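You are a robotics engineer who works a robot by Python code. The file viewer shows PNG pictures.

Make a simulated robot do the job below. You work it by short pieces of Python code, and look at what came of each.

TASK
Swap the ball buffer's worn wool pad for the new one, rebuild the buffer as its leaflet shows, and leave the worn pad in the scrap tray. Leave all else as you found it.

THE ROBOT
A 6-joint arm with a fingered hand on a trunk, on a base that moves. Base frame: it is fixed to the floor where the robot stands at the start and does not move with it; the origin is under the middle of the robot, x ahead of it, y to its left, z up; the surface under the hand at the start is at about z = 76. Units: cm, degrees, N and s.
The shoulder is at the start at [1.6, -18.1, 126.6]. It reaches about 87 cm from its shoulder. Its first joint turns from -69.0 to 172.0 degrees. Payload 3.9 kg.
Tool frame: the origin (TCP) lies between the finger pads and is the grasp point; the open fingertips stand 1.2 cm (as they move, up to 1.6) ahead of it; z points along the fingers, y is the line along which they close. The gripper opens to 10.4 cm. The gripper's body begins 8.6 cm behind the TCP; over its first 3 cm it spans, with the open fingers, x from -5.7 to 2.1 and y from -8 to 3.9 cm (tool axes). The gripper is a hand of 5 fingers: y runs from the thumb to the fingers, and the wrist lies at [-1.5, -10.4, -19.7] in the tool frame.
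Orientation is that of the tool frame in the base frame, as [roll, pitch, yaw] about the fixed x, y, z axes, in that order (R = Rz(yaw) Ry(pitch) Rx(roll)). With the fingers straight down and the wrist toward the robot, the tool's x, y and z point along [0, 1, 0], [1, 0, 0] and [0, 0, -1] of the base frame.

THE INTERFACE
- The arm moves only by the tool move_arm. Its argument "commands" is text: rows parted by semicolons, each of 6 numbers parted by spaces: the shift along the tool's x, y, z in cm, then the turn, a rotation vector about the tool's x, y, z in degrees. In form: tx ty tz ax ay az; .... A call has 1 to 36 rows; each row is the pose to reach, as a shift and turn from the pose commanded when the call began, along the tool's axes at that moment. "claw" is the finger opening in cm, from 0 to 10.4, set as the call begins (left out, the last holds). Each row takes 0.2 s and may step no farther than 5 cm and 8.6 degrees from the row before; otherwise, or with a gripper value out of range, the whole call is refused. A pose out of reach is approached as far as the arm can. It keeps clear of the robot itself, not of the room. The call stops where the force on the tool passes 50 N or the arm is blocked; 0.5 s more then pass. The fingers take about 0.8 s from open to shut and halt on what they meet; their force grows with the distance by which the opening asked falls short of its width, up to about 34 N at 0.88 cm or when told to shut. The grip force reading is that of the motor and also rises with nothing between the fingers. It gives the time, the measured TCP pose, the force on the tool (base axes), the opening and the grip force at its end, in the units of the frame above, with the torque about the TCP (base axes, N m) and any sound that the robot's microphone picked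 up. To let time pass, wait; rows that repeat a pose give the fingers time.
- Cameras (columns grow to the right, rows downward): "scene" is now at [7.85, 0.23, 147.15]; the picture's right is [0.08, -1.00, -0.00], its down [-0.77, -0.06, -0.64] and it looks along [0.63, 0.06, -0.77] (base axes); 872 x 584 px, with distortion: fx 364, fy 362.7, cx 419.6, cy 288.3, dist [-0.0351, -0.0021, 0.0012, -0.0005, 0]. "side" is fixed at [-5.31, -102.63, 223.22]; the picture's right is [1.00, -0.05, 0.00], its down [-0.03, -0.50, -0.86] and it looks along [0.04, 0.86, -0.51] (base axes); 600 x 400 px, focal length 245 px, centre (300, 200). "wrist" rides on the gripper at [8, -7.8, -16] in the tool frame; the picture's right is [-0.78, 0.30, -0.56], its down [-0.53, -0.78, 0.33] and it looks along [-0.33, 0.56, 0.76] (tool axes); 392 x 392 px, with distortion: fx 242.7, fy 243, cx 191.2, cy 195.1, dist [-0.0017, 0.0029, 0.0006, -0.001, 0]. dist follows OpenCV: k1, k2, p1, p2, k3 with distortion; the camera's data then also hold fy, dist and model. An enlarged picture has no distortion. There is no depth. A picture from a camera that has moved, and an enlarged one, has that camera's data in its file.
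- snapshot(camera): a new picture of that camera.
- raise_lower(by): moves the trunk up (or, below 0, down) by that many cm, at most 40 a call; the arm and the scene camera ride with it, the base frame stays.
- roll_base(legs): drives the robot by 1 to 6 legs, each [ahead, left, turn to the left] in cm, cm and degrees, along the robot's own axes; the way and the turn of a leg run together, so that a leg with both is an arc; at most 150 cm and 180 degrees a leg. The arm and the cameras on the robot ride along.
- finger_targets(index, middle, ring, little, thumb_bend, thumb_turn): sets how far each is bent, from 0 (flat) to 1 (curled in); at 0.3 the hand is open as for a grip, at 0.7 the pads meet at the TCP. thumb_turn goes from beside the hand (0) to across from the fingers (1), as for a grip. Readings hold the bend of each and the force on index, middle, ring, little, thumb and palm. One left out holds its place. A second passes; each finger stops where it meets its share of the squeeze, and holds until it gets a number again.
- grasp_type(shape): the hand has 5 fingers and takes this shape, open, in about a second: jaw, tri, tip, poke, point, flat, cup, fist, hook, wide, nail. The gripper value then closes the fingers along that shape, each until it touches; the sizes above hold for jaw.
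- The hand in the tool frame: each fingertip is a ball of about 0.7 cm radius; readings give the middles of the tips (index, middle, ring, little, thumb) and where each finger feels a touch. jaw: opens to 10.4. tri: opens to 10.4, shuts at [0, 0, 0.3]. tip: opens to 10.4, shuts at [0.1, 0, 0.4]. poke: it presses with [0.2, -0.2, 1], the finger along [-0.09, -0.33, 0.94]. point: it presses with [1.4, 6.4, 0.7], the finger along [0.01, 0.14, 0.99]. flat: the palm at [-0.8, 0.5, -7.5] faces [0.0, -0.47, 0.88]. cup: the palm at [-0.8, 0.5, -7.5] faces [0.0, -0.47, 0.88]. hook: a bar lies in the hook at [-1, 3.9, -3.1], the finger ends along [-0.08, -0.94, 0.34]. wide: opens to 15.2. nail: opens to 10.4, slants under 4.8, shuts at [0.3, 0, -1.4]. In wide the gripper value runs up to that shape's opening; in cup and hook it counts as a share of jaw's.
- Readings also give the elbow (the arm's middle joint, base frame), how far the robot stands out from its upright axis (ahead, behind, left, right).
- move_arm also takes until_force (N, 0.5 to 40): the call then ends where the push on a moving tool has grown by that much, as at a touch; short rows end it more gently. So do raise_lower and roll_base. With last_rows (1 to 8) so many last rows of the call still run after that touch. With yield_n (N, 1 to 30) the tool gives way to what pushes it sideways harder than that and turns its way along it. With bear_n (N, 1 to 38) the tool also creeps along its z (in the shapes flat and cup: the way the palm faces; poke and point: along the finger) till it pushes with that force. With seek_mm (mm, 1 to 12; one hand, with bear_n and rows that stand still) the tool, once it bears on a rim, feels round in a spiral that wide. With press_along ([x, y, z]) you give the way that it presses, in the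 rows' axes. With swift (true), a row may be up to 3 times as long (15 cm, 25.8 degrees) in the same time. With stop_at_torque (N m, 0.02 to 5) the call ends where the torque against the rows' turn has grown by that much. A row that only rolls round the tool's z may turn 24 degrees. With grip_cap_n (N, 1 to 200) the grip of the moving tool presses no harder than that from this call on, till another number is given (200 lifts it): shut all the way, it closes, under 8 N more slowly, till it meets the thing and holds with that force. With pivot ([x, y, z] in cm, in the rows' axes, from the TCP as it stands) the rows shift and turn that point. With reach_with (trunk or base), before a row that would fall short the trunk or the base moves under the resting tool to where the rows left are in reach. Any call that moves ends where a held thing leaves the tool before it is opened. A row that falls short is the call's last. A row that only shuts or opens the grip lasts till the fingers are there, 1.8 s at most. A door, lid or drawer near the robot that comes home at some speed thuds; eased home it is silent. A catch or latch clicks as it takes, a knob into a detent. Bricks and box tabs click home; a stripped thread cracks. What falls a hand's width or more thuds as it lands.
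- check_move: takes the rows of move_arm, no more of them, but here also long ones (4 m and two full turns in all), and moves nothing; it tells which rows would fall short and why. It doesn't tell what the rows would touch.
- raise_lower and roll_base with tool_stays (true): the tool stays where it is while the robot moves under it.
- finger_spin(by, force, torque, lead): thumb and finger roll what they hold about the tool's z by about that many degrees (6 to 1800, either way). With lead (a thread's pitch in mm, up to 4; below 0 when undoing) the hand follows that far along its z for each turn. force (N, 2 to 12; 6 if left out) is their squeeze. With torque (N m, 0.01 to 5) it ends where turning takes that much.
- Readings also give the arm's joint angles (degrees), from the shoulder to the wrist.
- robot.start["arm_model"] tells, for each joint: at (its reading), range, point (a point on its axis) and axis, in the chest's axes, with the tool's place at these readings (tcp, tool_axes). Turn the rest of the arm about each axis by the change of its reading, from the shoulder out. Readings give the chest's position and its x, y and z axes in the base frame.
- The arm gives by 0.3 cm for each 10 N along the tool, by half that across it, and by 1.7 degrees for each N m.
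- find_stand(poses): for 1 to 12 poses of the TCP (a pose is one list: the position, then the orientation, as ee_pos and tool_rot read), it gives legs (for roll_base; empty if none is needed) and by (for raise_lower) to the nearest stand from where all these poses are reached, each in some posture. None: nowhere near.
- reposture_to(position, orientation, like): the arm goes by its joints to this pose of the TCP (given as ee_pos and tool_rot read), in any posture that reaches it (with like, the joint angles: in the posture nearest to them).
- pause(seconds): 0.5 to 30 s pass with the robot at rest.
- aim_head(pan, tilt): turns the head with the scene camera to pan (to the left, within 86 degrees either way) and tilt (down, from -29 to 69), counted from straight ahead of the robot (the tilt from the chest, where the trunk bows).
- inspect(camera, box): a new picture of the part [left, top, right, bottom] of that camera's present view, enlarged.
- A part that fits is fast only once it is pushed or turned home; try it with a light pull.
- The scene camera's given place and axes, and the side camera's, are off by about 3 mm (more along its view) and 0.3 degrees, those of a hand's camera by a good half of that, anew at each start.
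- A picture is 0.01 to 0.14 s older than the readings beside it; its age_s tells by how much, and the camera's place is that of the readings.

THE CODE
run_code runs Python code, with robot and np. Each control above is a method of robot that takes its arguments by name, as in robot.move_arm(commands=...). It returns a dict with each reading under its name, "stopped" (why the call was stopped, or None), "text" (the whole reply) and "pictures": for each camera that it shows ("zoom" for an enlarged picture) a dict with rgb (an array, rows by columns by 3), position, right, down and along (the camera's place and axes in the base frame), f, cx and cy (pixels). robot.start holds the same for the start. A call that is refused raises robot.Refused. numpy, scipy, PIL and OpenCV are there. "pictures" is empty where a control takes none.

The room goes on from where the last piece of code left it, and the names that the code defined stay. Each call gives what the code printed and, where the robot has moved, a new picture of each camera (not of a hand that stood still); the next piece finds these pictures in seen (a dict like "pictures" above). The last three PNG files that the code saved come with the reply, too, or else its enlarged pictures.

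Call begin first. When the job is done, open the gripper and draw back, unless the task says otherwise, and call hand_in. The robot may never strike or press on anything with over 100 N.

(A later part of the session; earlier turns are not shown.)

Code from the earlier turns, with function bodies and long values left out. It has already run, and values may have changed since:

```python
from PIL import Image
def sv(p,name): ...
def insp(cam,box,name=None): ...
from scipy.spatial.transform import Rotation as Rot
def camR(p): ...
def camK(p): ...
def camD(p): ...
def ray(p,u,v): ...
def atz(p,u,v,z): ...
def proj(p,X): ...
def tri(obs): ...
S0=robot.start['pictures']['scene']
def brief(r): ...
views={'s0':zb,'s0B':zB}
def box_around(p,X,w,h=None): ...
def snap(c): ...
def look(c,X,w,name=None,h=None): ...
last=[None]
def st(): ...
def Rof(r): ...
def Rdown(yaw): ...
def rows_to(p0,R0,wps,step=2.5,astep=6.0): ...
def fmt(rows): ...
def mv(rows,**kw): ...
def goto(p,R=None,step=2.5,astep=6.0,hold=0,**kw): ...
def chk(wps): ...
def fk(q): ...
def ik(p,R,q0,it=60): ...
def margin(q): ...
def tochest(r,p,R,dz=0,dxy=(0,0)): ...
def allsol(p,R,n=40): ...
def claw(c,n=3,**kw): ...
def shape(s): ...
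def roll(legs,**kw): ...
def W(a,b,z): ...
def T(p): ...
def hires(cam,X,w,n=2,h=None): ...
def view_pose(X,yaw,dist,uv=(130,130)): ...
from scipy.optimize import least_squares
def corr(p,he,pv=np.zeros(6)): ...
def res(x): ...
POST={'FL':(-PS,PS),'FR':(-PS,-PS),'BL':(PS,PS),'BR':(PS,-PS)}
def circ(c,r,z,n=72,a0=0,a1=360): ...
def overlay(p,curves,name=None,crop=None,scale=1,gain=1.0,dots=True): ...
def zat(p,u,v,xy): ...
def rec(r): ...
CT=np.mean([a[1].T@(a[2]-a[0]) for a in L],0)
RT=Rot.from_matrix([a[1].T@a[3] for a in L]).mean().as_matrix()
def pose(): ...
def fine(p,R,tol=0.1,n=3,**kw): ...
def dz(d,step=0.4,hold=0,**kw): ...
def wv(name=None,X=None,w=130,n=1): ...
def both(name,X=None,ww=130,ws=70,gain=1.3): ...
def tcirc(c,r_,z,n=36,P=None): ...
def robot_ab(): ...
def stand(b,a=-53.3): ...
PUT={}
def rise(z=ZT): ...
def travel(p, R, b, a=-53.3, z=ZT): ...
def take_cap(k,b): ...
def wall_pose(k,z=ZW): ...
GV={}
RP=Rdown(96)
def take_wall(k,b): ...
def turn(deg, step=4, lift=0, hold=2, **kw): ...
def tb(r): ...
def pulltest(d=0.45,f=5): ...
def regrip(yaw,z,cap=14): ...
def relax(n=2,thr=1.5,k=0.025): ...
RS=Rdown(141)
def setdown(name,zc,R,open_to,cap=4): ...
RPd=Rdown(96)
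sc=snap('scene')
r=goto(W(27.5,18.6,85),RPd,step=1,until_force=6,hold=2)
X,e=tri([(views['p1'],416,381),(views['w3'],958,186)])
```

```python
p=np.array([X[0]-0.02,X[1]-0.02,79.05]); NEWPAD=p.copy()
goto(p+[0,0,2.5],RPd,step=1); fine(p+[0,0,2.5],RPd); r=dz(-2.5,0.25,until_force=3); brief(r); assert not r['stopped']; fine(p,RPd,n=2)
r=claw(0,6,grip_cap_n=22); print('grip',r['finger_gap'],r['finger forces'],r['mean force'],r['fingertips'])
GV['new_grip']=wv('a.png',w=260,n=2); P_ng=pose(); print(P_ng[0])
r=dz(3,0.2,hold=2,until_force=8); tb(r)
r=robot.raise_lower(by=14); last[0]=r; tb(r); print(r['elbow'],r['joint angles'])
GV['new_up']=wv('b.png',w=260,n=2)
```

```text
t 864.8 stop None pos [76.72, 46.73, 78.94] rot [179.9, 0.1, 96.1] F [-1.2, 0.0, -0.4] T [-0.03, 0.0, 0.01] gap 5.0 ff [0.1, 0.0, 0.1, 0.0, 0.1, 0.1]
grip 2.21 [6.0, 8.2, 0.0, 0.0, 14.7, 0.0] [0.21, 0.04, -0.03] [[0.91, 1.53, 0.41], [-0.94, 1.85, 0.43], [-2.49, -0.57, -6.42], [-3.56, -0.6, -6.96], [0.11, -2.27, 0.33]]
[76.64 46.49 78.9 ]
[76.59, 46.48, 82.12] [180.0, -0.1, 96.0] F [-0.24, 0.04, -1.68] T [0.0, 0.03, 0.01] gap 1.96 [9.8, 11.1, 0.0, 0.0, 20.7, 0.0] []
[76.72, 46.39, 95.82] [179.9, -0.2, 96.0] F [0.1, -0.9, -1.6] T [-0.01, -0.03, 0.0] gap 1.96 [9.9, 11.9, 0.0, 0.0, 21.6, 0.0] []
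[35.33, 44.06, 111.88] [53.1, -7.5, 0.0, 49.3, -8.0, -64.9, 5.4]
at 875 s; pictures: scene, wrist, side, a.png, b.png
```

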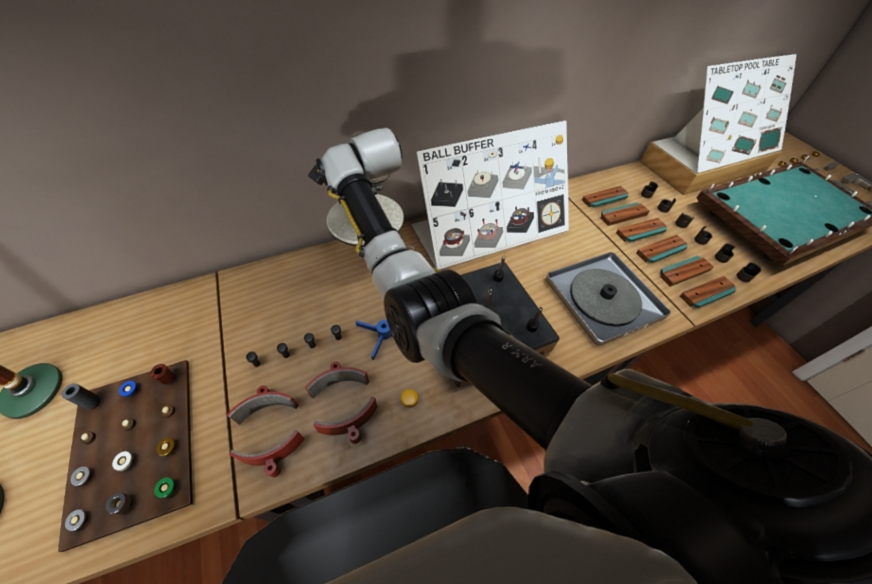

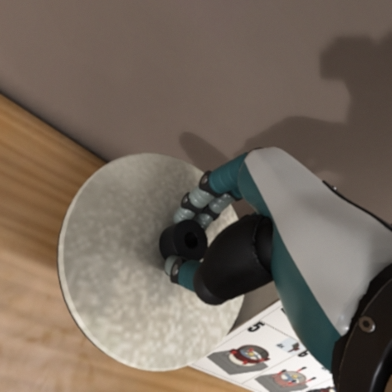

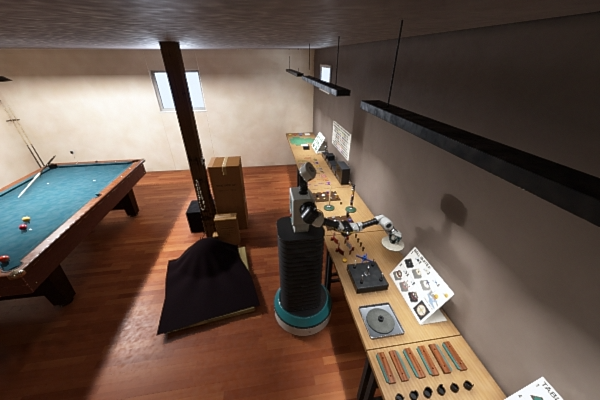

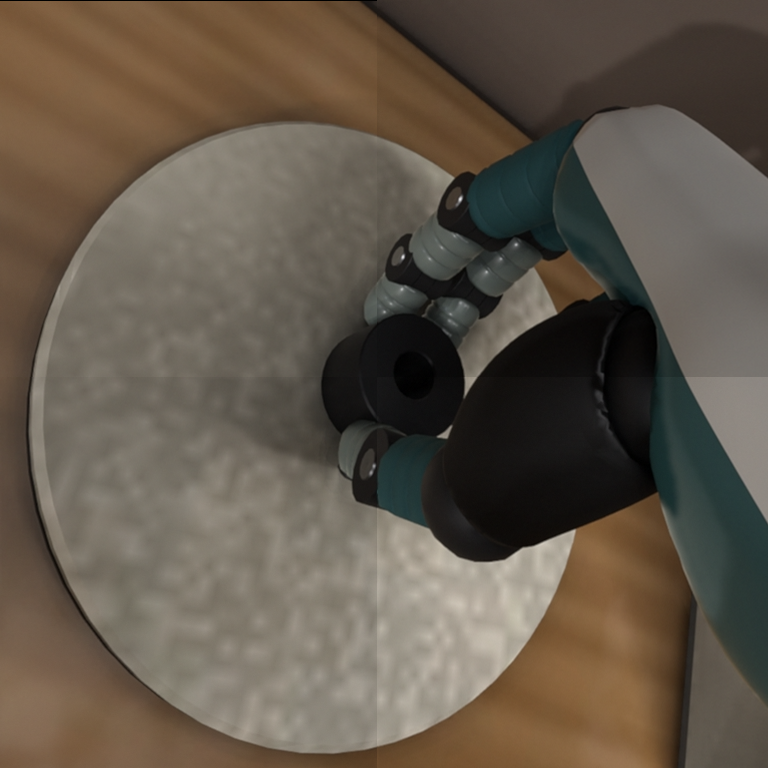

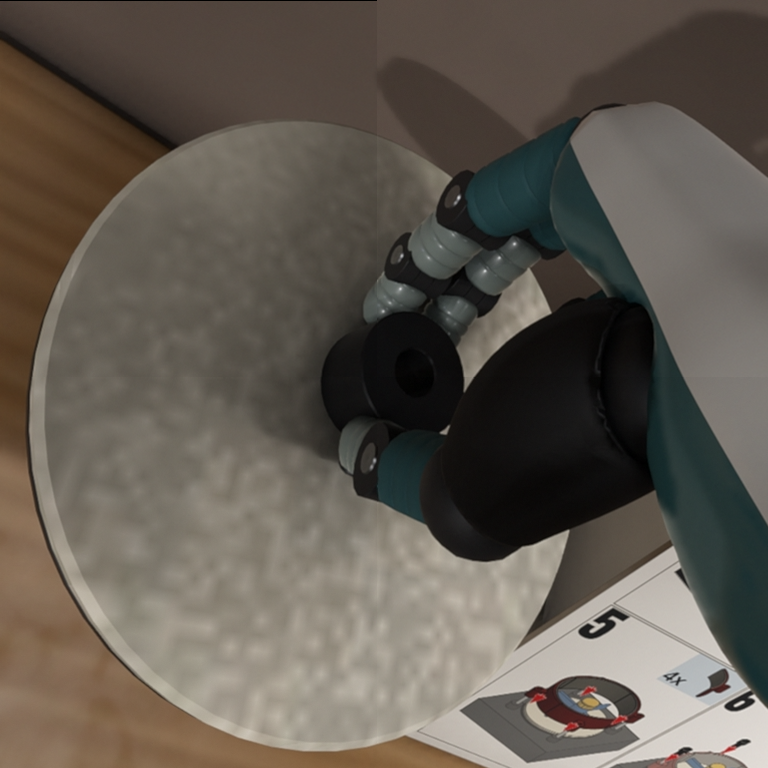

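```python
r=goto(W(14,18.4,98.5),RPd,step=1.5); r=stand(34,-53.3); r=goto(W(2,10,98.5),RPd,step=1.5); r=stand(26); r=goto(W(0,0,97),RPd,step=1.5,hold=2); st()
from scipy import ndimage as ndi
def toolcam(p):
    q=dict(p); q.update(position=CT,right=RT[:,0],down=RT[:,1],along=RT[:,2]); return q
def xf(x,P): return (Rot.from_rotvec(x[3:],degrees=True).as_matrix()@np.atleast_2d(P).T).T+x[:3]
def fit_edges(p,curves,x0,prior,keep=None,rng=(10,6,4,3),gain=1.6,wts=None):
    # curves: list of Nx3 polylines in the object frame; x: pose in p's frame
    im=255*(p['rgb']/255.)**(1/gain); im=np.dstack([ndi.gaussian_filter(im[...,c],1.0) for c in range(3)])
    x=np.array(x0,float);x00=x.copy();H,Wd=im.shape[:2]
    for Rg in rng:
        Ps=[];Ns=[];Us=[]
        for c in curves:
            uv=proj(p,xf(x,c));t=np.gradient(uv,axis=0);t/=np.linalg.norm(t,axis=1)[:,None]+1e-9;nr=np.c_[-t[:,1],t[:,0]]
            for P,u,n in zip(c,uv,nr):
                if not(Rg+2<u[0]<Wd-Rg-2 and Rg+2<u[1]<H-Rg-2): continue
                if keep is not None and not keep(u): continue
                s=np.arange(-Rg-1,Rg+1.01,0.5);pts=u+s[:,None]*n
                v=np.stack([ndi.map_coordinates(im[...,k],[pts[:,1],pts[:,0]],order=1) for k in range(3)],1)
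                g=np.linalg.norm(v[4:]-v[:-4],axis=1)*np.exp(-0.5*(s[2:-2]/(1.2*Rg))**2);j=g.argmax()
                if g[j]<5 or j in(0,len(g)-1): continue
                Ps.append(P);Ns.append(n);Us.append(u+s[2+j]*n)
        Ps,Ns,Us=map(np.array,(Ps,Ns,Us))
        f=lambda x: np.r_[((proj(p,xf(x,Ps))-Us)*Ns).sum(1)/2.0,(x-x00)/prior]
        s_=least_squares(f,x,loss='soft_l1',f_scale=0.7);x=s_.x
    e=f(x)[:-6]*2; sd=np.sqrt(np.diag(np.linalg.inv(s_.jac.T@s_.jac)))
    print('fit',x,'sd',sd,'n',len(e),'med|e|',np.median(np.abs(e)).round(2))
    return x
def ocirc(r_,z,n=60,a0=0,a1=360): return circ((0,0),r_,z,n,a0,a1)
# calibrate rim radius on the picture taken while the pad still lay on the table
g=toolcam(GV['new_grip']); x0=np.r_[P_ng[1].T@(np.array([X[0],X[1],79.75])-P_ng[0]),0,0,0]; print(x0)
overlay(g,[xf(x0,c) for c in (ocirc(1.6,0),ocirc(0.62,0,24),ocirc(8.5,2.2,120),ocirc(8.5,2.6,120))],'a.png',gain=1.6,scale=1.4)
GV['new_over']=wv('b.png',w=260,n=2)
```

```text
[ 0.09  0.04 -0.85  0.    0.    0.  ]
at 884 s; pictures: scene, wrist, side, a.png, b.png
```

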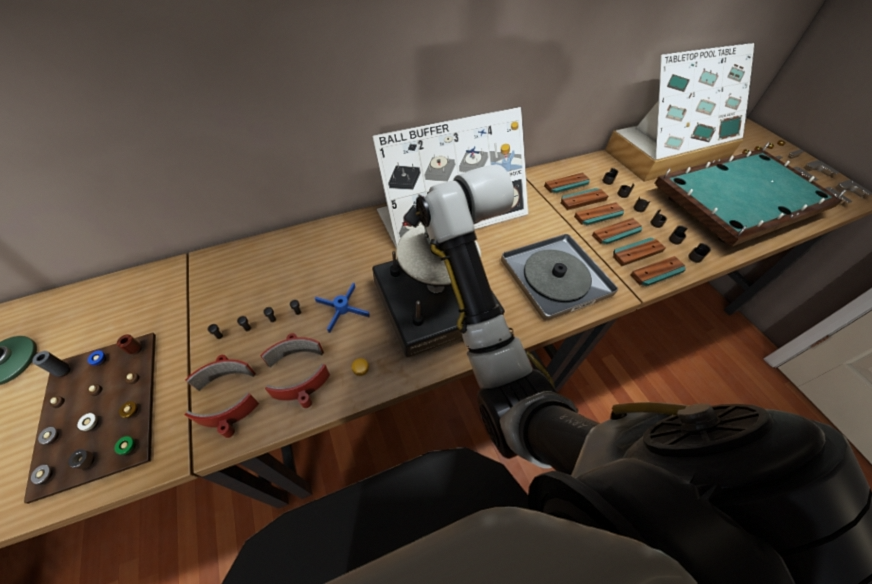

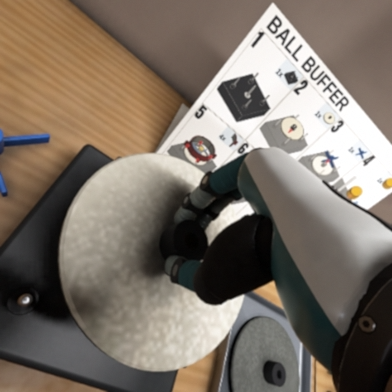

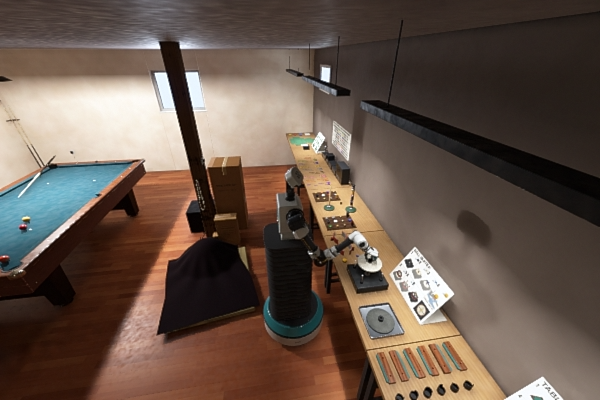

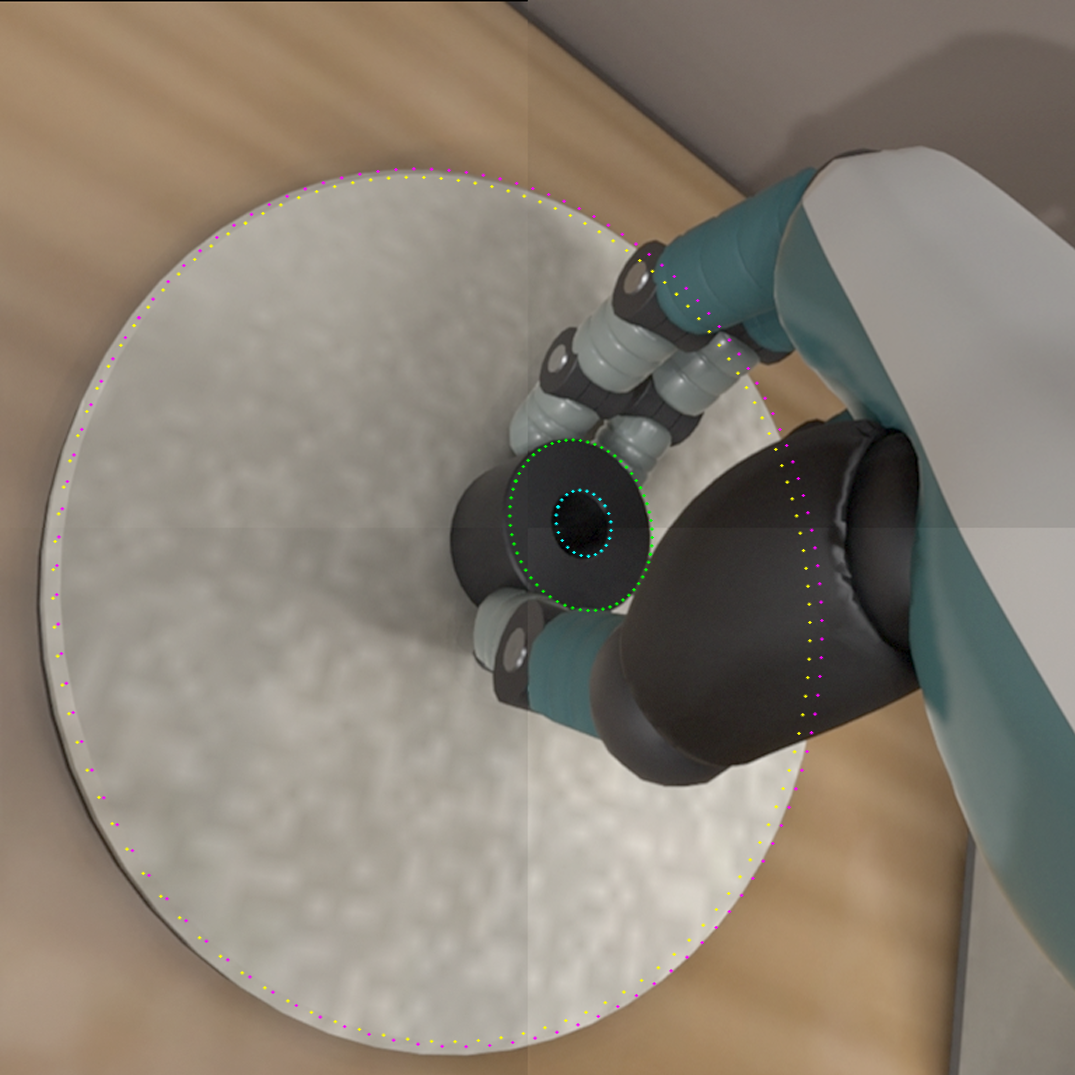

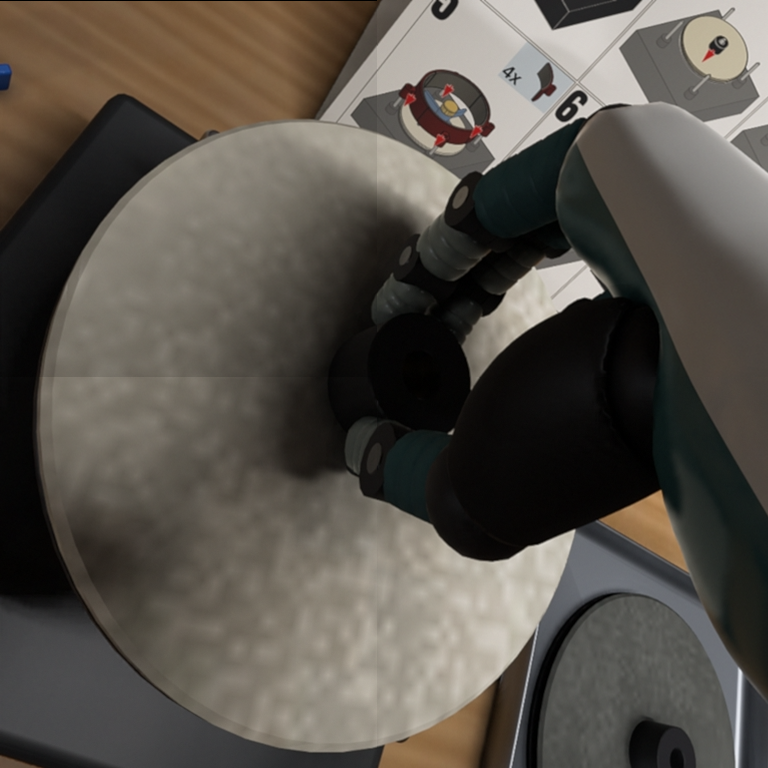

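```python
padc=[ocirc(1.62,0,80),ocirc(8.66,2.4,240)]
def keep_pad(p):
    def k(u):
        n=np.array([(u[0]-p['cx'])/p['f'],(u[1]-p['cy'])/p['f']]); g_=GV['new_grip']; v=n*g_['f']+[g_['cx'],g_['cy']]
        if v[0]>440 and v[1]<530 and not (v[0]<470 and 310<v[1]<440): return False
        if 330<v[0]<470 and 415<v[1]<470: return False
        return True
    return k
xs={}
for nm in ('new_grip','new_over'):
    g=toolcam(GV[nm]); xs[nm]=fit_edges(g,padc,x0,np.array([.3,.3,.2,4,4,0.01]),keep_pad(g))
overlay(g,[xf(xs['new_over'],c) for c in padc],'a.png',gain=1.8,scale=1.3)
print('diff',xs['new_over']-xs['new_grip']); print(Rot.from_matrix(Rdown(96).T@P_ng[1]).as_rotvec(degrees=True))
```

```text
fit [ 0.11  0.05 -0.72  0.18 -0.5   0.  ] sd [0.01 0.01 0.01 0.15 0.14 0.01] n 235 med|e| 0.49
fit [-0.03  0.06 -0.71  0.57  0.86  0.  ] sd [0.01 0.01 0.01 0.16 0.14 0.01] n 226 med|e| 0.52
diff [-0.14  0.    0.    0.39  1.36 -0.  ]
[-0.02  0.03  0.02]
at 884 s; pictures: a.png
```

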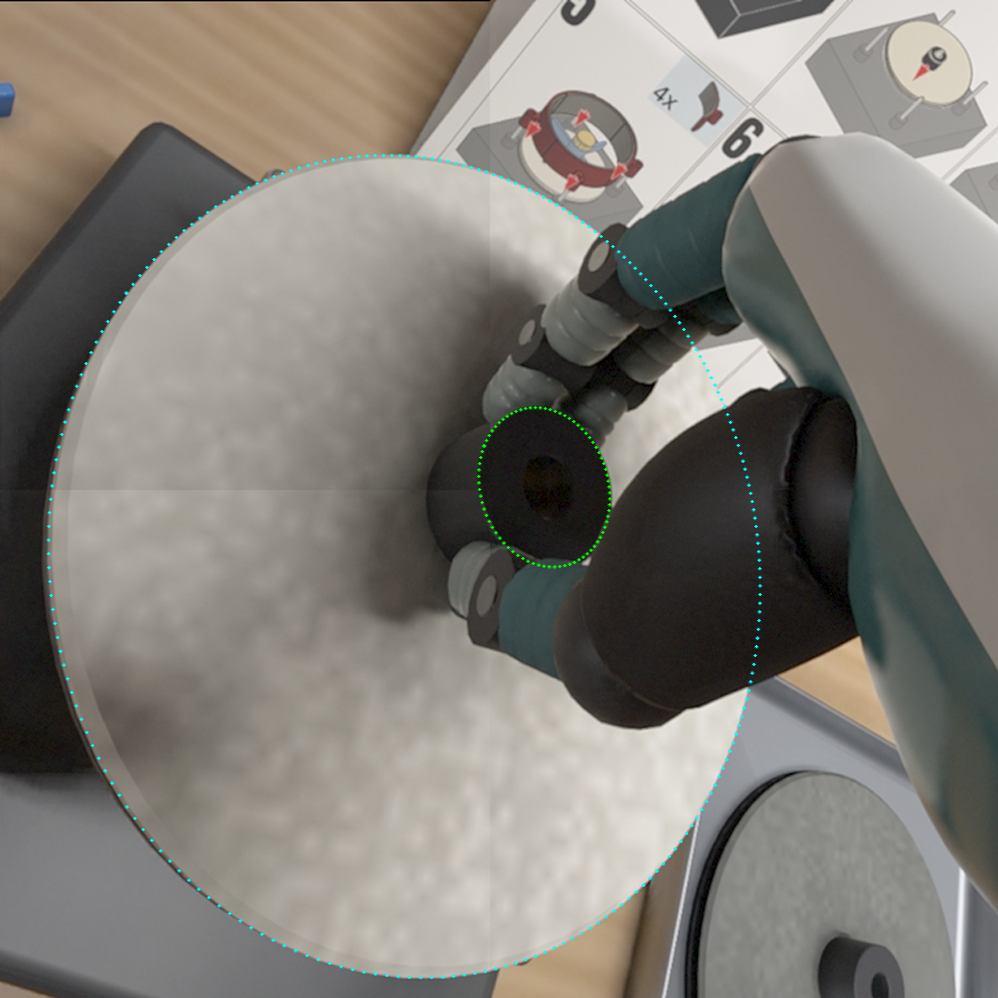

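```python
def tool_for(xo,Robj_w,Pobj,Pw):
    # tool pose that puts the object (pose xo in the tool frame) at world orientation Robj_w with its point Pobj at Pw
    Ro=Rot.from_rotvec(xo[3:],degrees=True).as_matrix(); Rt=Robj_w@Ro.T
    return np.array(Pw)-Rt@xf(xo,Pobj)[0],Rt
def insert(zend,chunk=0.8,step=0.1,f=4,verbose=True):
    # go down to TCP height zend in chunks, easing side loads; returns at a touch
    while True:
        z=last[0]['ee_pos'][2]
        if z<=zend+0.03: return last[0]
        r=dz(-min(chunk,z-zend+0.02),step,hold=2,until_force=f)
        if verbose: tb(r)
        if r['stopped']: return r
        relax(1,thr=1.2)
xo=x0+(xs['new_over']-xs['new_grip'])
SP=W(0.02,-0.04,0)
p,R=tool_for(xo,Rdown(96),[0,0,3.5],[SP[0],SP[1],92.6]); print(p)
goto(p+[0,0,0.8],R,step=0.5); dz(-0.8,0.15); fine(p,R,tol=0.08,n=4); print(pose()[0]-p)
r=insert(89.5)
wv('a.png',w=260,n=2);
```

```text
[51.18 25.62 95.26]
[ 0.03  0.02 -0.04]
[51.2, 25.6, 94.4] [179.6, 1.5, 96.0] F [0.13, -0.02, -2.19] T [0.0, -0.03, -0.02] gap 1.99 [11.0, 12.5, 0.1, 0.1, 21.0, 0.0] []
[51.08, 25.59, 93.54] [179.6, 1.5, 96.0] F [-0.22, 0.27, -1.88] T [0.02, 0.01, 0.01] gap 1.99 [11.0, 12.6, 0.1, 0.0, 21.2, 0.0] []
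[51.24, 25.49, 92.8] [179.6, 1.5, 96.0] F [0.32, 0.73, -0.34] T [0.01, -0.04, 0.02] gap 1.91 [9.4, 11.9, 0.1, 0.1, 20.3, 0.0] []
[51.13, 25.57, 92.14] [179.6, 1.5, 96.0] F [0.7, 1.01, -1.57] T [0.02, -0.02, 0.0] gap 1.98 [12.7, 11.6, 0.0, 0.0, 19.6, 0.1] []
[51.21, 25.67, 91.33] [179.6, 1.4, 96.2] F [-0.43, 3.07, 0.8] T [0.06, 0.02, 0.0] gap 1.96 [11.9, 12.6, 0.1, 0.1, 21.7, 0.1] []
[51.13, 25.75, 90.56] [179.4, 1.5, 96.1] F [-0.2, 3.28, -0.33] T [0.01, 0.0, -0.02] gap 1.96 [10.5, 12.9, 0.1, 0.1, 22.3, 0.0] []
[51.18, 25.71, 89.72] [179.5, 1.5, 96.1] F [-0.7, 0.89, -1.19] T [-0.01, 0.02, -0.02] gap 1.99 [9.8, 12.8, 0.0, 0.0, 21.4, 0.1] []
[51.28, 25.84, 89.38] [179.5, 1.5, 96.1] F [-0.73, 0.13, -1.35] T [0.01, 0.04, -0.01] gap 1.99 [9.6, 12.8, 0.0, 0.1, 21.7, 0.0] []
at 907 s; pictures: scene, wrist, side, a.png
```

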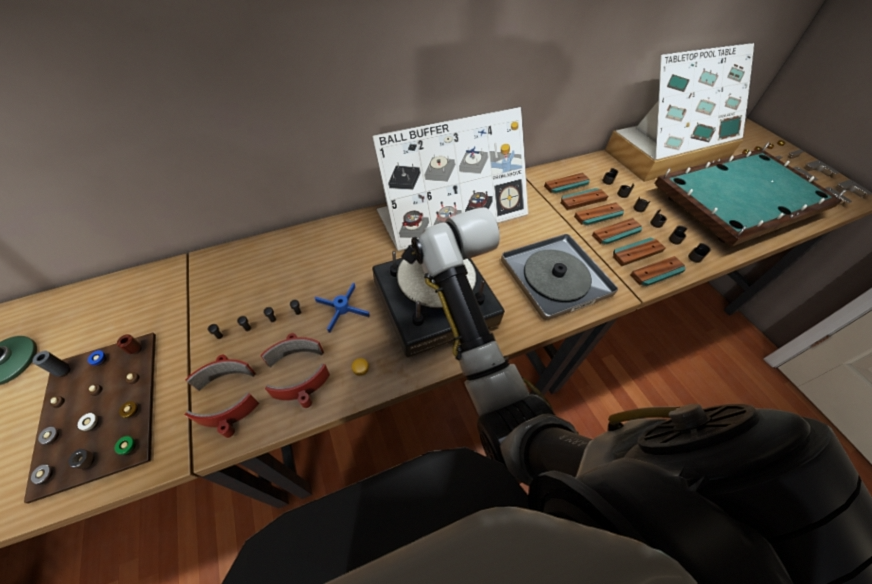

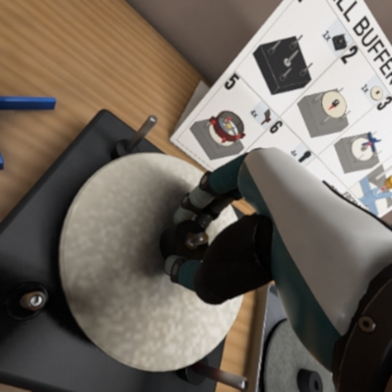

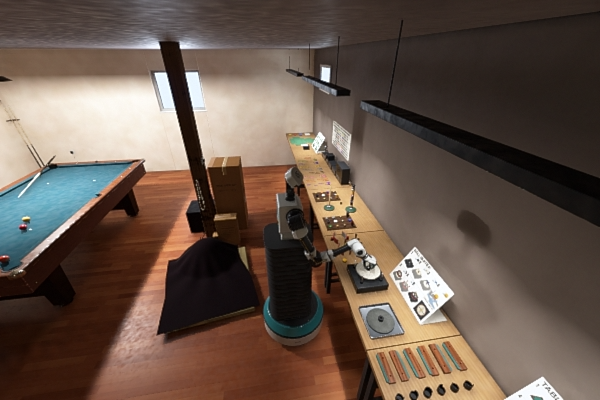

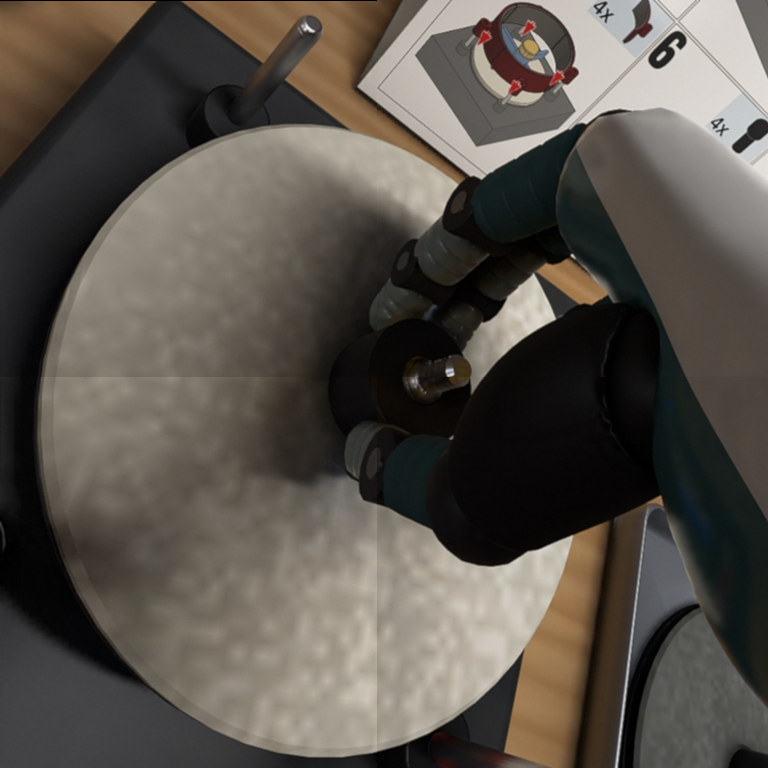

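```python
r=insert(85.8,f=5)
def press(F=8,step=0.08,nmax=10):
    for i in range(nmax):
        r=dz(-step,step,hold=3); tb(r)
        if r['mean force'][2]>F: break
    return r
r=press(9); print(r['text'])
```

```text
[51.0, 25.79, 88.69] [179.5, 1.5, 96.1] F [1.14, 0.3, -1.33] T [-0.01, -0.03, 0.0] gap 1.99 [9.6, 13.3, 0.0, 0.0, 20.8, 0.1] []
[51.16, 25.82, 87.75] [179.5, 1.5, 96.1] F [1.06, 0.12, -2.02] T [0.03, -0.03, -0.02] gap 1.99 [9.5, 13.3, 0.1, 0.0, 20.5, 0.0] []
[51.09, 25.75, 87.07] [179.5, 1.5, 96.1] F [-0.21, 2.39, -0.33] T [0.03, 0.0, -0.01] gap 1.99 [9.8, 13.2, 0.0, 0.0, 21.2, 0.0] []
[51.15, 25.9, 86.21] [179.4, 1.5, 96.1] F [0.07, 0.34, 0.36] T [0.01, -0.05, 0.02] gap 1.99 [9.7, 13.6, 0.0, 0.0, 21.5, 0.1] []
STOP stopped in row 6: the force on the tool changed by as much as was asked; the commanded pose now lies on the row's line, as far along as the tool got
[51.26, 25.92, 86.33] [179.5, 1.5, 96.1] F [0.2, -0.3, -0.1] T [0.03, -0.03, 0.02] gap 1.99 [9.9, 13.1, 0.0, 0.0, 21.4, 0.1] []
[51.26, 25.92, 86.31] [179.5, 1.6, 96.1] F [0.14, 0.56, 1.56] T [0.03, 0.0, 0.02] gap 1.99 [10.1, 13.2, 0.0, 0.0, 21.4, 0.0] []
[51.24, 25.91, 86.31] [179.4, 1.6, 96.1] F [1.49, 0.38, 2.6] T [0.02, -0.01, -0.01] gap 1.99 [10.4, 13.6, 0.1, 0.0, 20.8, 0.0] []
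[51.25, 25.92, 86.3] [179.4, 1.5, 96.1] F [-0.27, 0.27, 4.44] T [-0.03, 0.01, 0.05] gap 1.99 [10.0, 13.2, 0.1, 0.0, 21.7, 0.0] []
[51.25, 25.92, 86.3] [179.4, 1.5, 96.1] F [-0.93, -0.26, 4.72] T [0.0, 0.02, 0.0] gap 1.99 [9.6, 13.0, 0.1, 0.0, 21.9, 0.0] []
[51.25, 25.92, 86.28] [179.4, 1.5, 96.1] F [-1.31, -0.57, 6.16] T [-0.03, 0.03, -0.01] gap 2.0 [9.6, 13.3, 0.0, 0.0, 22.3, 0.0] []
[51.24, 25.94, 86.24] [179.3, 1.5, 96.1] F [-1.46, -0.44, 7.35] T [0.0, 0.03, 0.02] gap 2.0 [9.7, 13.3, 0.0, 0.0, 22.7, 0.0] []
[51.24, 25.92, 86.24] [179.3, 1.5, 96.2] F [-1.49, 0.83, 7.52] T [-0.03, 0.03, 0.01] gap 2.0 [10.3, 13.2, 0.1, 0.0, 22.6, 0.0] []
[51.25, 25.91, 86.24] [179.2, 1.7, 96.0] F [-1.68, 0.29, 9.24] T [-0.04, 0.06, -0.07] gap 1.99 [10.7, 13.4, 0.1, 0.1, 23.4, 0.0] []
t: 925.4
ee_pos: [51.25, 25.91, 86.24]
tool_rot: [179.2, 1.7, 96.0]
ft_force: [-2.2, -0.7, 9.3]
mean force: [-1.68, 0.29, 9.24]
ft_torque: [-0.04, 0.06, -0.07]
finger_gap: 1.99
finger_force: 21.9
shape: tri
bend: [0.64, 0.62, 1.0, 1.0, 0.58, 1.0]
finger forces: [10.7, 13.4, 0.1, 0.1, 23.4, 0.0]
fingertips: [[0.84, 1.52, 0.42], [-0.72, 1.8, 0.42], [-2.49, -0.5, -6.59], [-3.7, -0.5, -7.01], [0.04, -2.2, 0.32]]
touch: [[0.56, 1.13, 0.42], [-0.62, 1.34, 0.41], -, -, [-0.09, -1.59, 0.19]]
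joint angles: [16.4, 4.6, 0.0, 93.1, 3.1, -71.2, -0.3]
elbow: [10.77, 27.04, 99.06]
joints allow a turn about the tool's z of: [140.0, -110.0]
trunk travel left (down, up): [-40.0, 5.8]
robot x, y, heading: [-4.59, 45.87, 6.0]
stands out: [59.0, 30.4, 28.5, 32.3]
chest position: [-7.33, 45.9, 129.59]
chest axes: [[0.9944, 0.1052, -0.0094], [-0.1052, 0.9944, 0.0017], [0.0095, -0.0007, 1.0]]
head pan, tilt: [-21.9, 52.0]
at 925 s; pictures: scene, wrist, side
```

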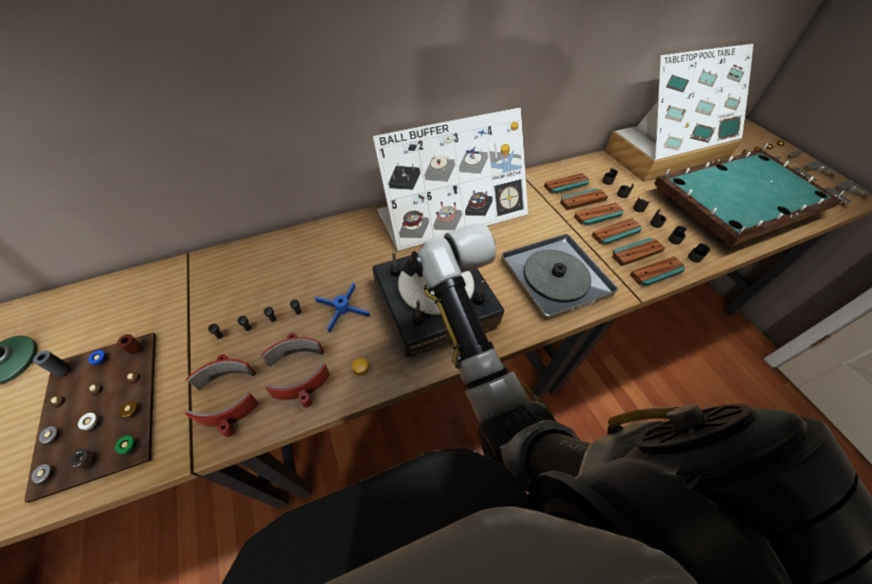

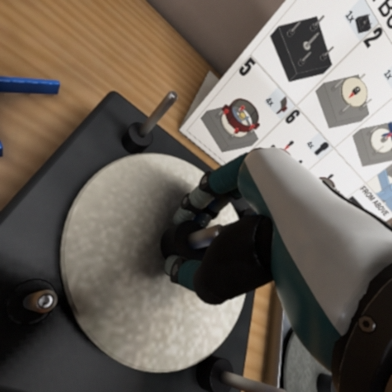

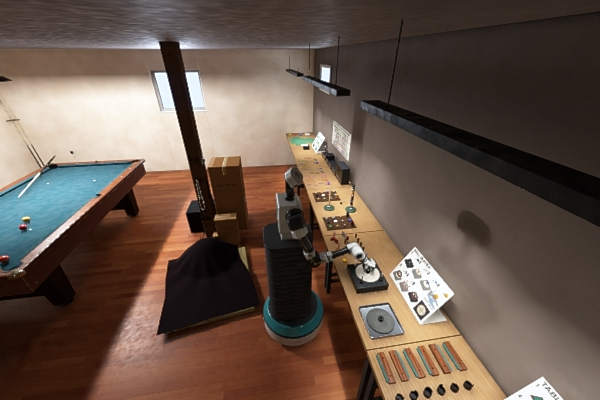

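```python
dz(0.45,0.15); claw(0,3,grip_cap_n=4); r=claw(5,5); tb(r)
r=dz(8,0.4,until_force=3); assert not r['stopped']
p,R=view_pose(W(0,0,88),110,30,(120,170)); goto([last[0]['ee_pos'][0],last[0]['ee_pos'][1],p[2]],None); r=goto(p,R,hold=3); st()
views['w7']=hires('wrist',W(0,0,88),220,3)
cur=[circ(SP,1.62,87.24,48),circ(SP,8.55,85.04,160),circ(SP,0.25,91.76,12)]+[circ(W(*POST[k],0),0.25,90.65,12) for k in POST]
a=overlay(views['w6'],cur,gain=1.4,scale=0.7);b=overlay(views['w7'],cur,gain=1.4,scale=0.7);h=min(a.shape[0],b.shape[0]);Image.fromarray(np.hstack([a[:h],b[:h]])).save('a.png')
```

```text
[51.28, 25.94, 86.28] [179.6, 1.4, 96.1] F [0.11, -0.41, 0.48] T [0.01, 0.0, -0.03] gap 5.0 [0.0, 0.0, 0.0, 0.0, 0.0, 0.0] []
at 937 s; pictures: scene, wrist, side, a.png
```

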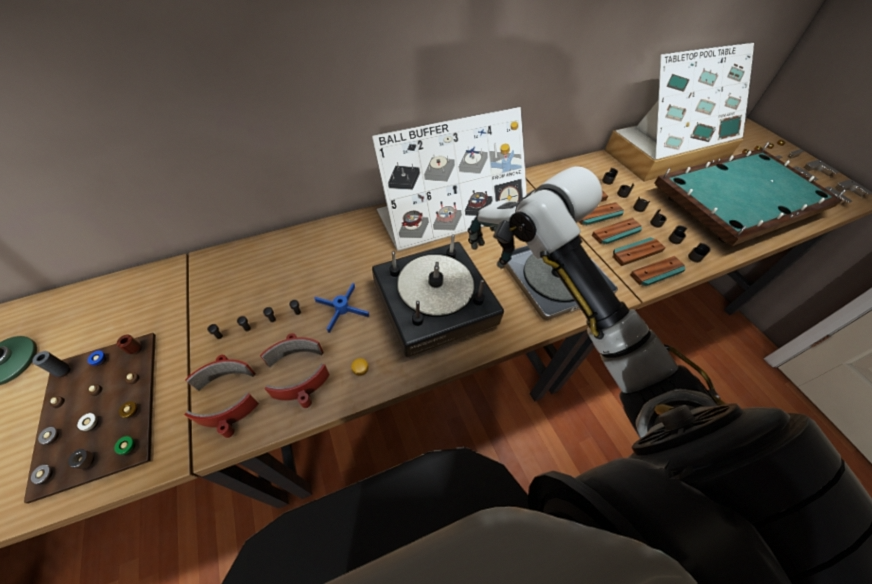

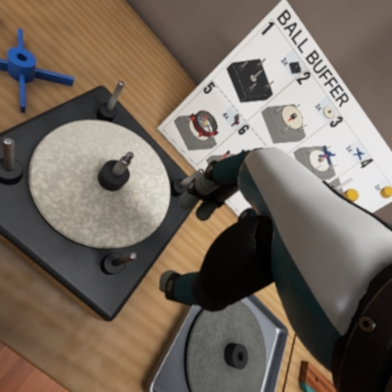

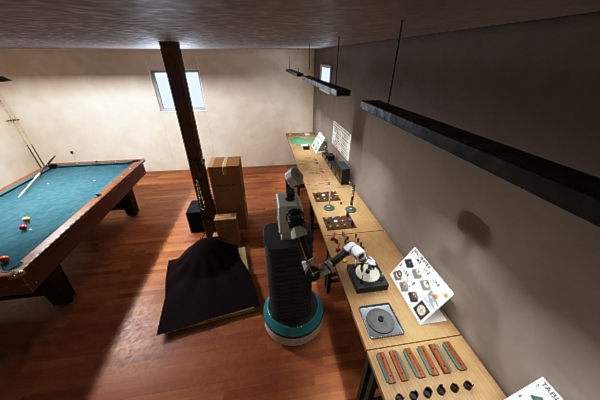

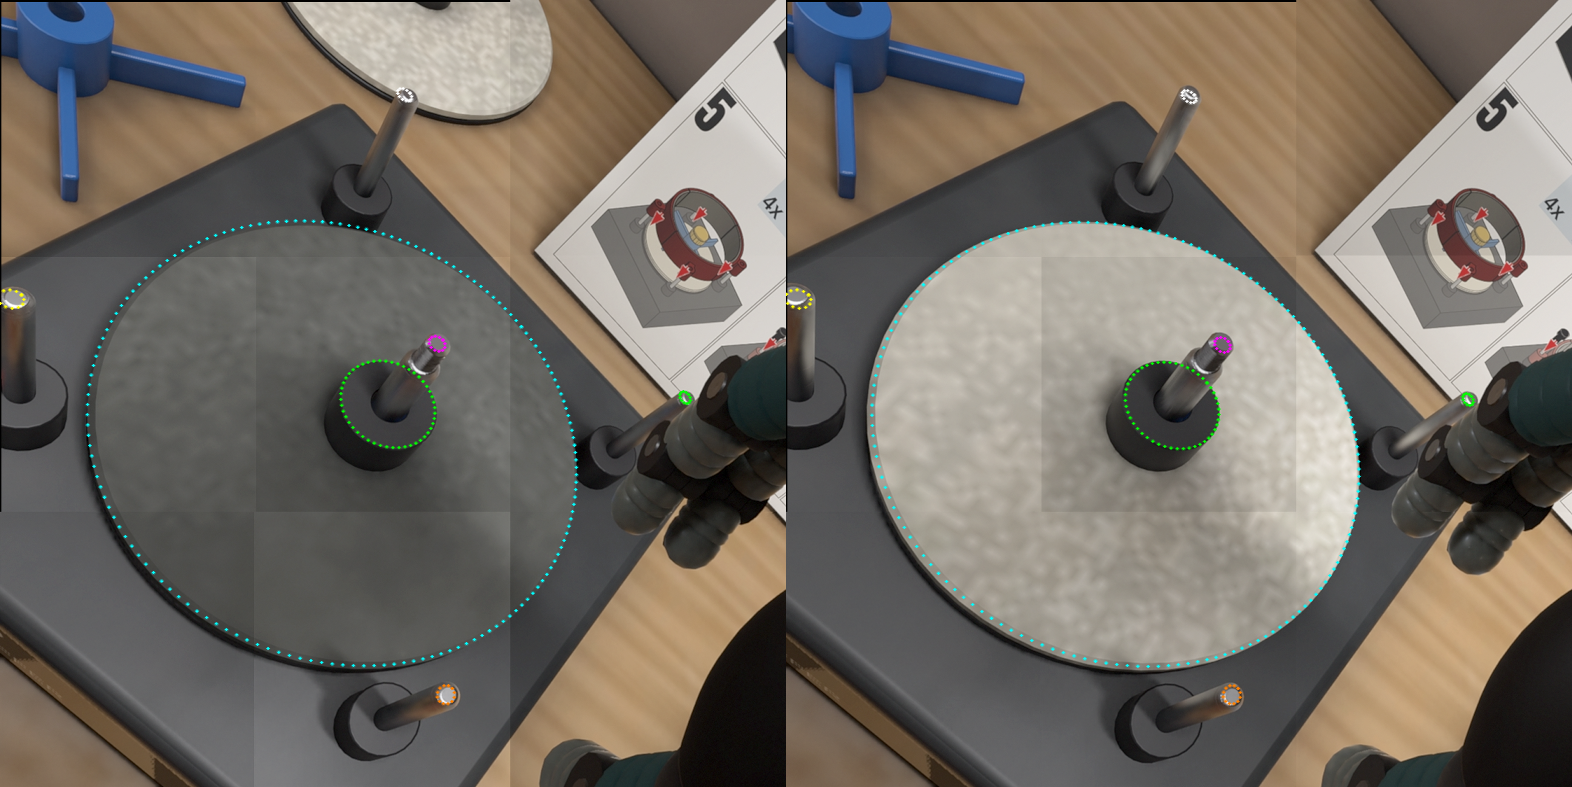

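```python
def seg(a,b,n=20): return np.linspace(a,b,n)
def rotz(P,d): return Rot.from_euler('z',d,degrees=True).apply(P)
spc=[ocirc(1.6,0,60),ocirc(0.62,0,30)]
for a in (45,135,225,315):
    spc+=[rotz(seg([2.5,0,1.6],[7.05,0,1.6],10),a)]
pp,Rp=PUT['spider']
claw(5.0,1); travel(pp,RP,46,z=98.5); r=goto([pp[0],pp[1],pp[2]+4.5],RP,step=0.8,until_force=6,hold=2); st()
P_=pose(); g=toolcam(wv(X=pp,w=220,n=2))
x0=np.r_[P_[1].T@(pp+[0,0,0.3]-P_[0]),0,0,0]
xh=fit_edges(g,spc[:2],x0,np.array([.4,.4,.15,0.2,0.2,0.01]),rng=(14,8,4,3))
overlay(g,[xf(xh,c) for c in spc],'a.png',gain=1.5,scale=1.3); print(P_[0]+P_[1]@xh[:3],pp)
```

```text
fit [ 0.33 -0.02  3.33 -0.02 -0.01 -0.  ] sd [0.04 0.04 0.09 0.2  0.2  0.01] n 90 med|e| 0.49
[55.55 48.11 80.48] [55.81 47.79 79.3 ]
at 951 s; pictures: scene, wrist, side, a.png
```

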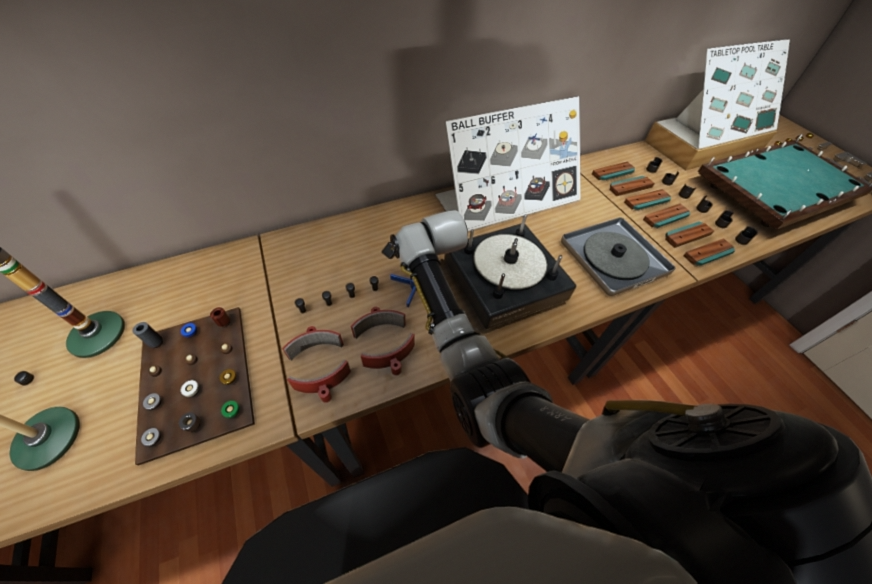

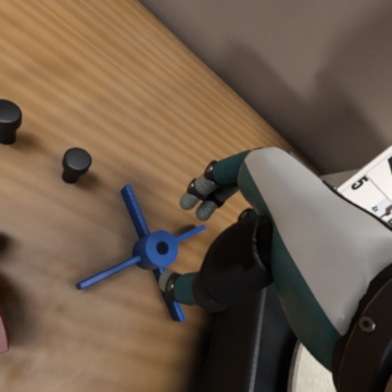

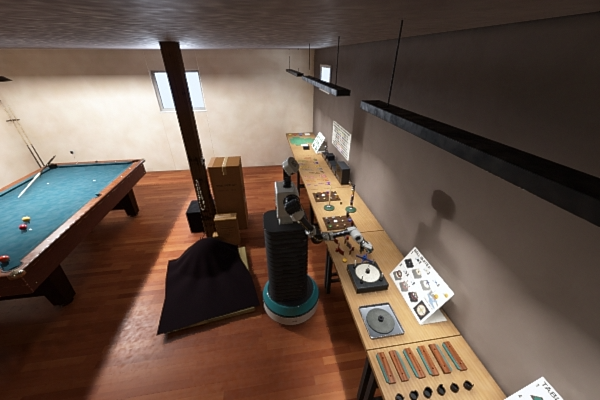

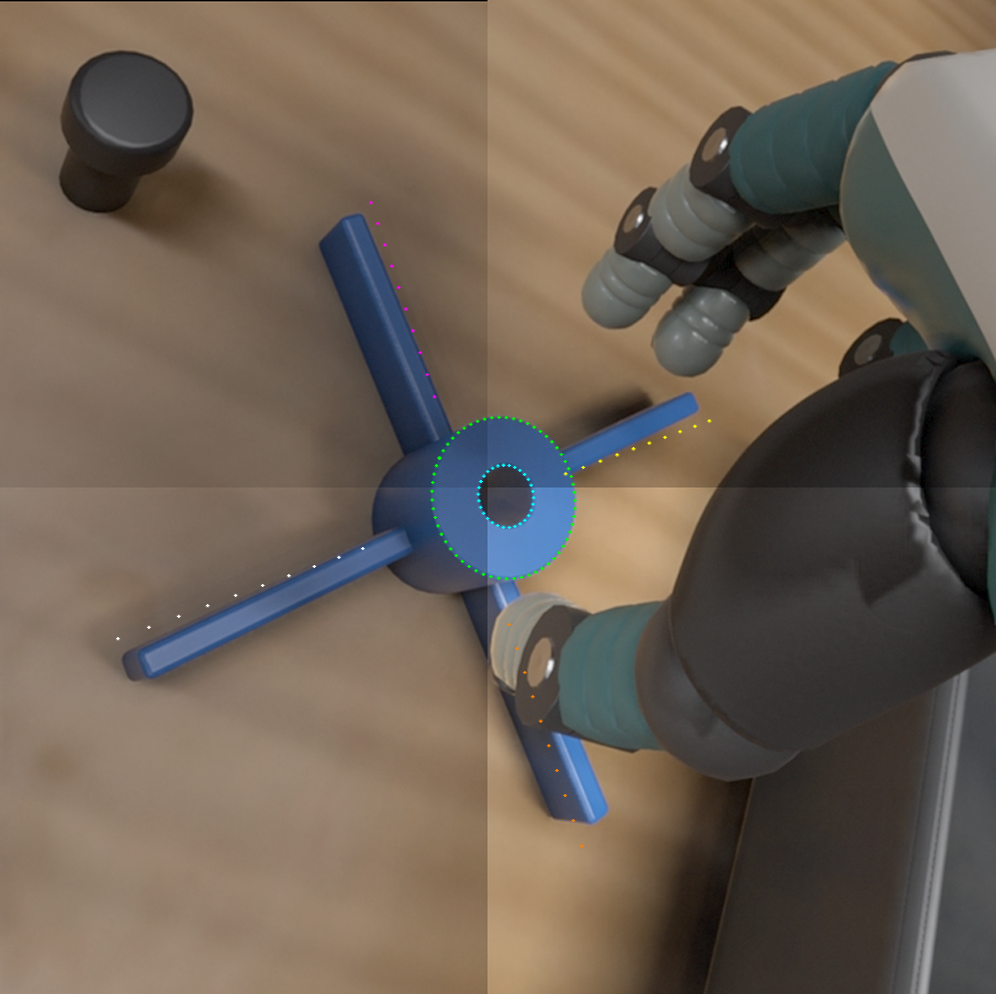

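```python
def pnp(p,Ps,Us,x0,prior,sig=1.5):
    Ps=np.array(Ps,float);Us=np.array(Us,float);x0=np.array(x0,float)
    f=lambda x: np.r_[((proj(p,xf(x,Ps))-Us)/sig).ravel(),(x-x0)/prior]
    s_=least_squares(f,x0);sd=np.sqrt(np.diag(np.linalg.inv(s_.jac.T@s_.jac)))
    print('pnp',s_.x,'sd',sd,'res',(s_.fun[:-6]*sig).round(1));return s_.x
SPP=[[0,0,0]]+[rotz([7.03,0,1.6],a) for a in (45,135,225,315)]
xh=pnp(g,SPP,np.array([(506,496),(356,217),(692,399),(599,815),(146,668)])/1.3,x0,np.array([1,1,1,0.3,0.3,20]))
cw=P_[0]+P_[1]@xh[:3]; yaw_o=Rot.from_matrix(P_[1]@Rot.from_rotvec(xh[3:],degrees=True).as_matrix()).as_euler('xyz',degrees=True); print(cw,yaw_o)
```

```text
pnp [ 0.02  0.27  4.08 -0.21  0.22 -5.06] sd [0.03 0.03 0.07 0.27 0.27 0.18] res [ 0.3  0.1 -3.3  0.4  1.2  1.4  0.9  0.6  0.8 -1.9]
[55.87 47.82 79.73] [-179.98   -0.08  100.88]
at 951 s; pictures: none, as the robot has not moved
```

```python
R=Rdown(100.9); p=np.array([cw[0],cw[1],79.3])
goto(p+[0,0,2.5],R,step=1); fine(p+[0,0,2.5],R); r=dz(-2.5,0.25,until_force=3); brief(r); assert not r['stopped']; fine(p,R,n=2)
r=claw(0,6,grip_cap_n=20); print('grip',r['finger_gap'],r['finger forces'],r['mean force'],r['fingertips'])
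r=dz(4,0.3,hold=2,until_force=6); tb(r)
travel(W(0,0,97),RS,28,z=98.5); goto(W(0,0,96.8),RS,step=0.5,hold=2); st()
g=toolcam(wv(w=220,n=2)); x0=np.array([0,0,-0.45,0,0,0.])
overlay(g,[xf(x0,c) for c in spc],'a.png',gain=1.6,scale=1.3);
```

```text
t 954.8 stop None pos [55.97, 47.85, 79.4] rot [-179.9, 0.0, 101.0] F [1.4, 0.0, 0.4] T [-0.01, 0.01, -0.02] gap 5.0 ff [0.0, 0.1, 0.0, 0.0, 0.0, 0.1]
grip 2.51 [6.5, 7.3, 0.1, 0.0, 12.2, 0.0] [-0.21, 0.17, 0.07] [[0.9, 1.67, 0.51], [-0.82, 2.02, 0.4], [-2.45, -0.57, -6.56], [-3.57, -0.6, -7.08], [-0.03, -2.07, 0.28]]
[55.84, 47.98, 83.15] [-179.7, 0.0, 101.0] F [-0.22, -0.23, -0.7] T [-0.02, -0.01, -0.01] gap 2.37 [7.3, 9.0, 0.0, 0.0, 16.6, 0.0] []
at 971 s; pictures: scene, wrist, side, a.png
```

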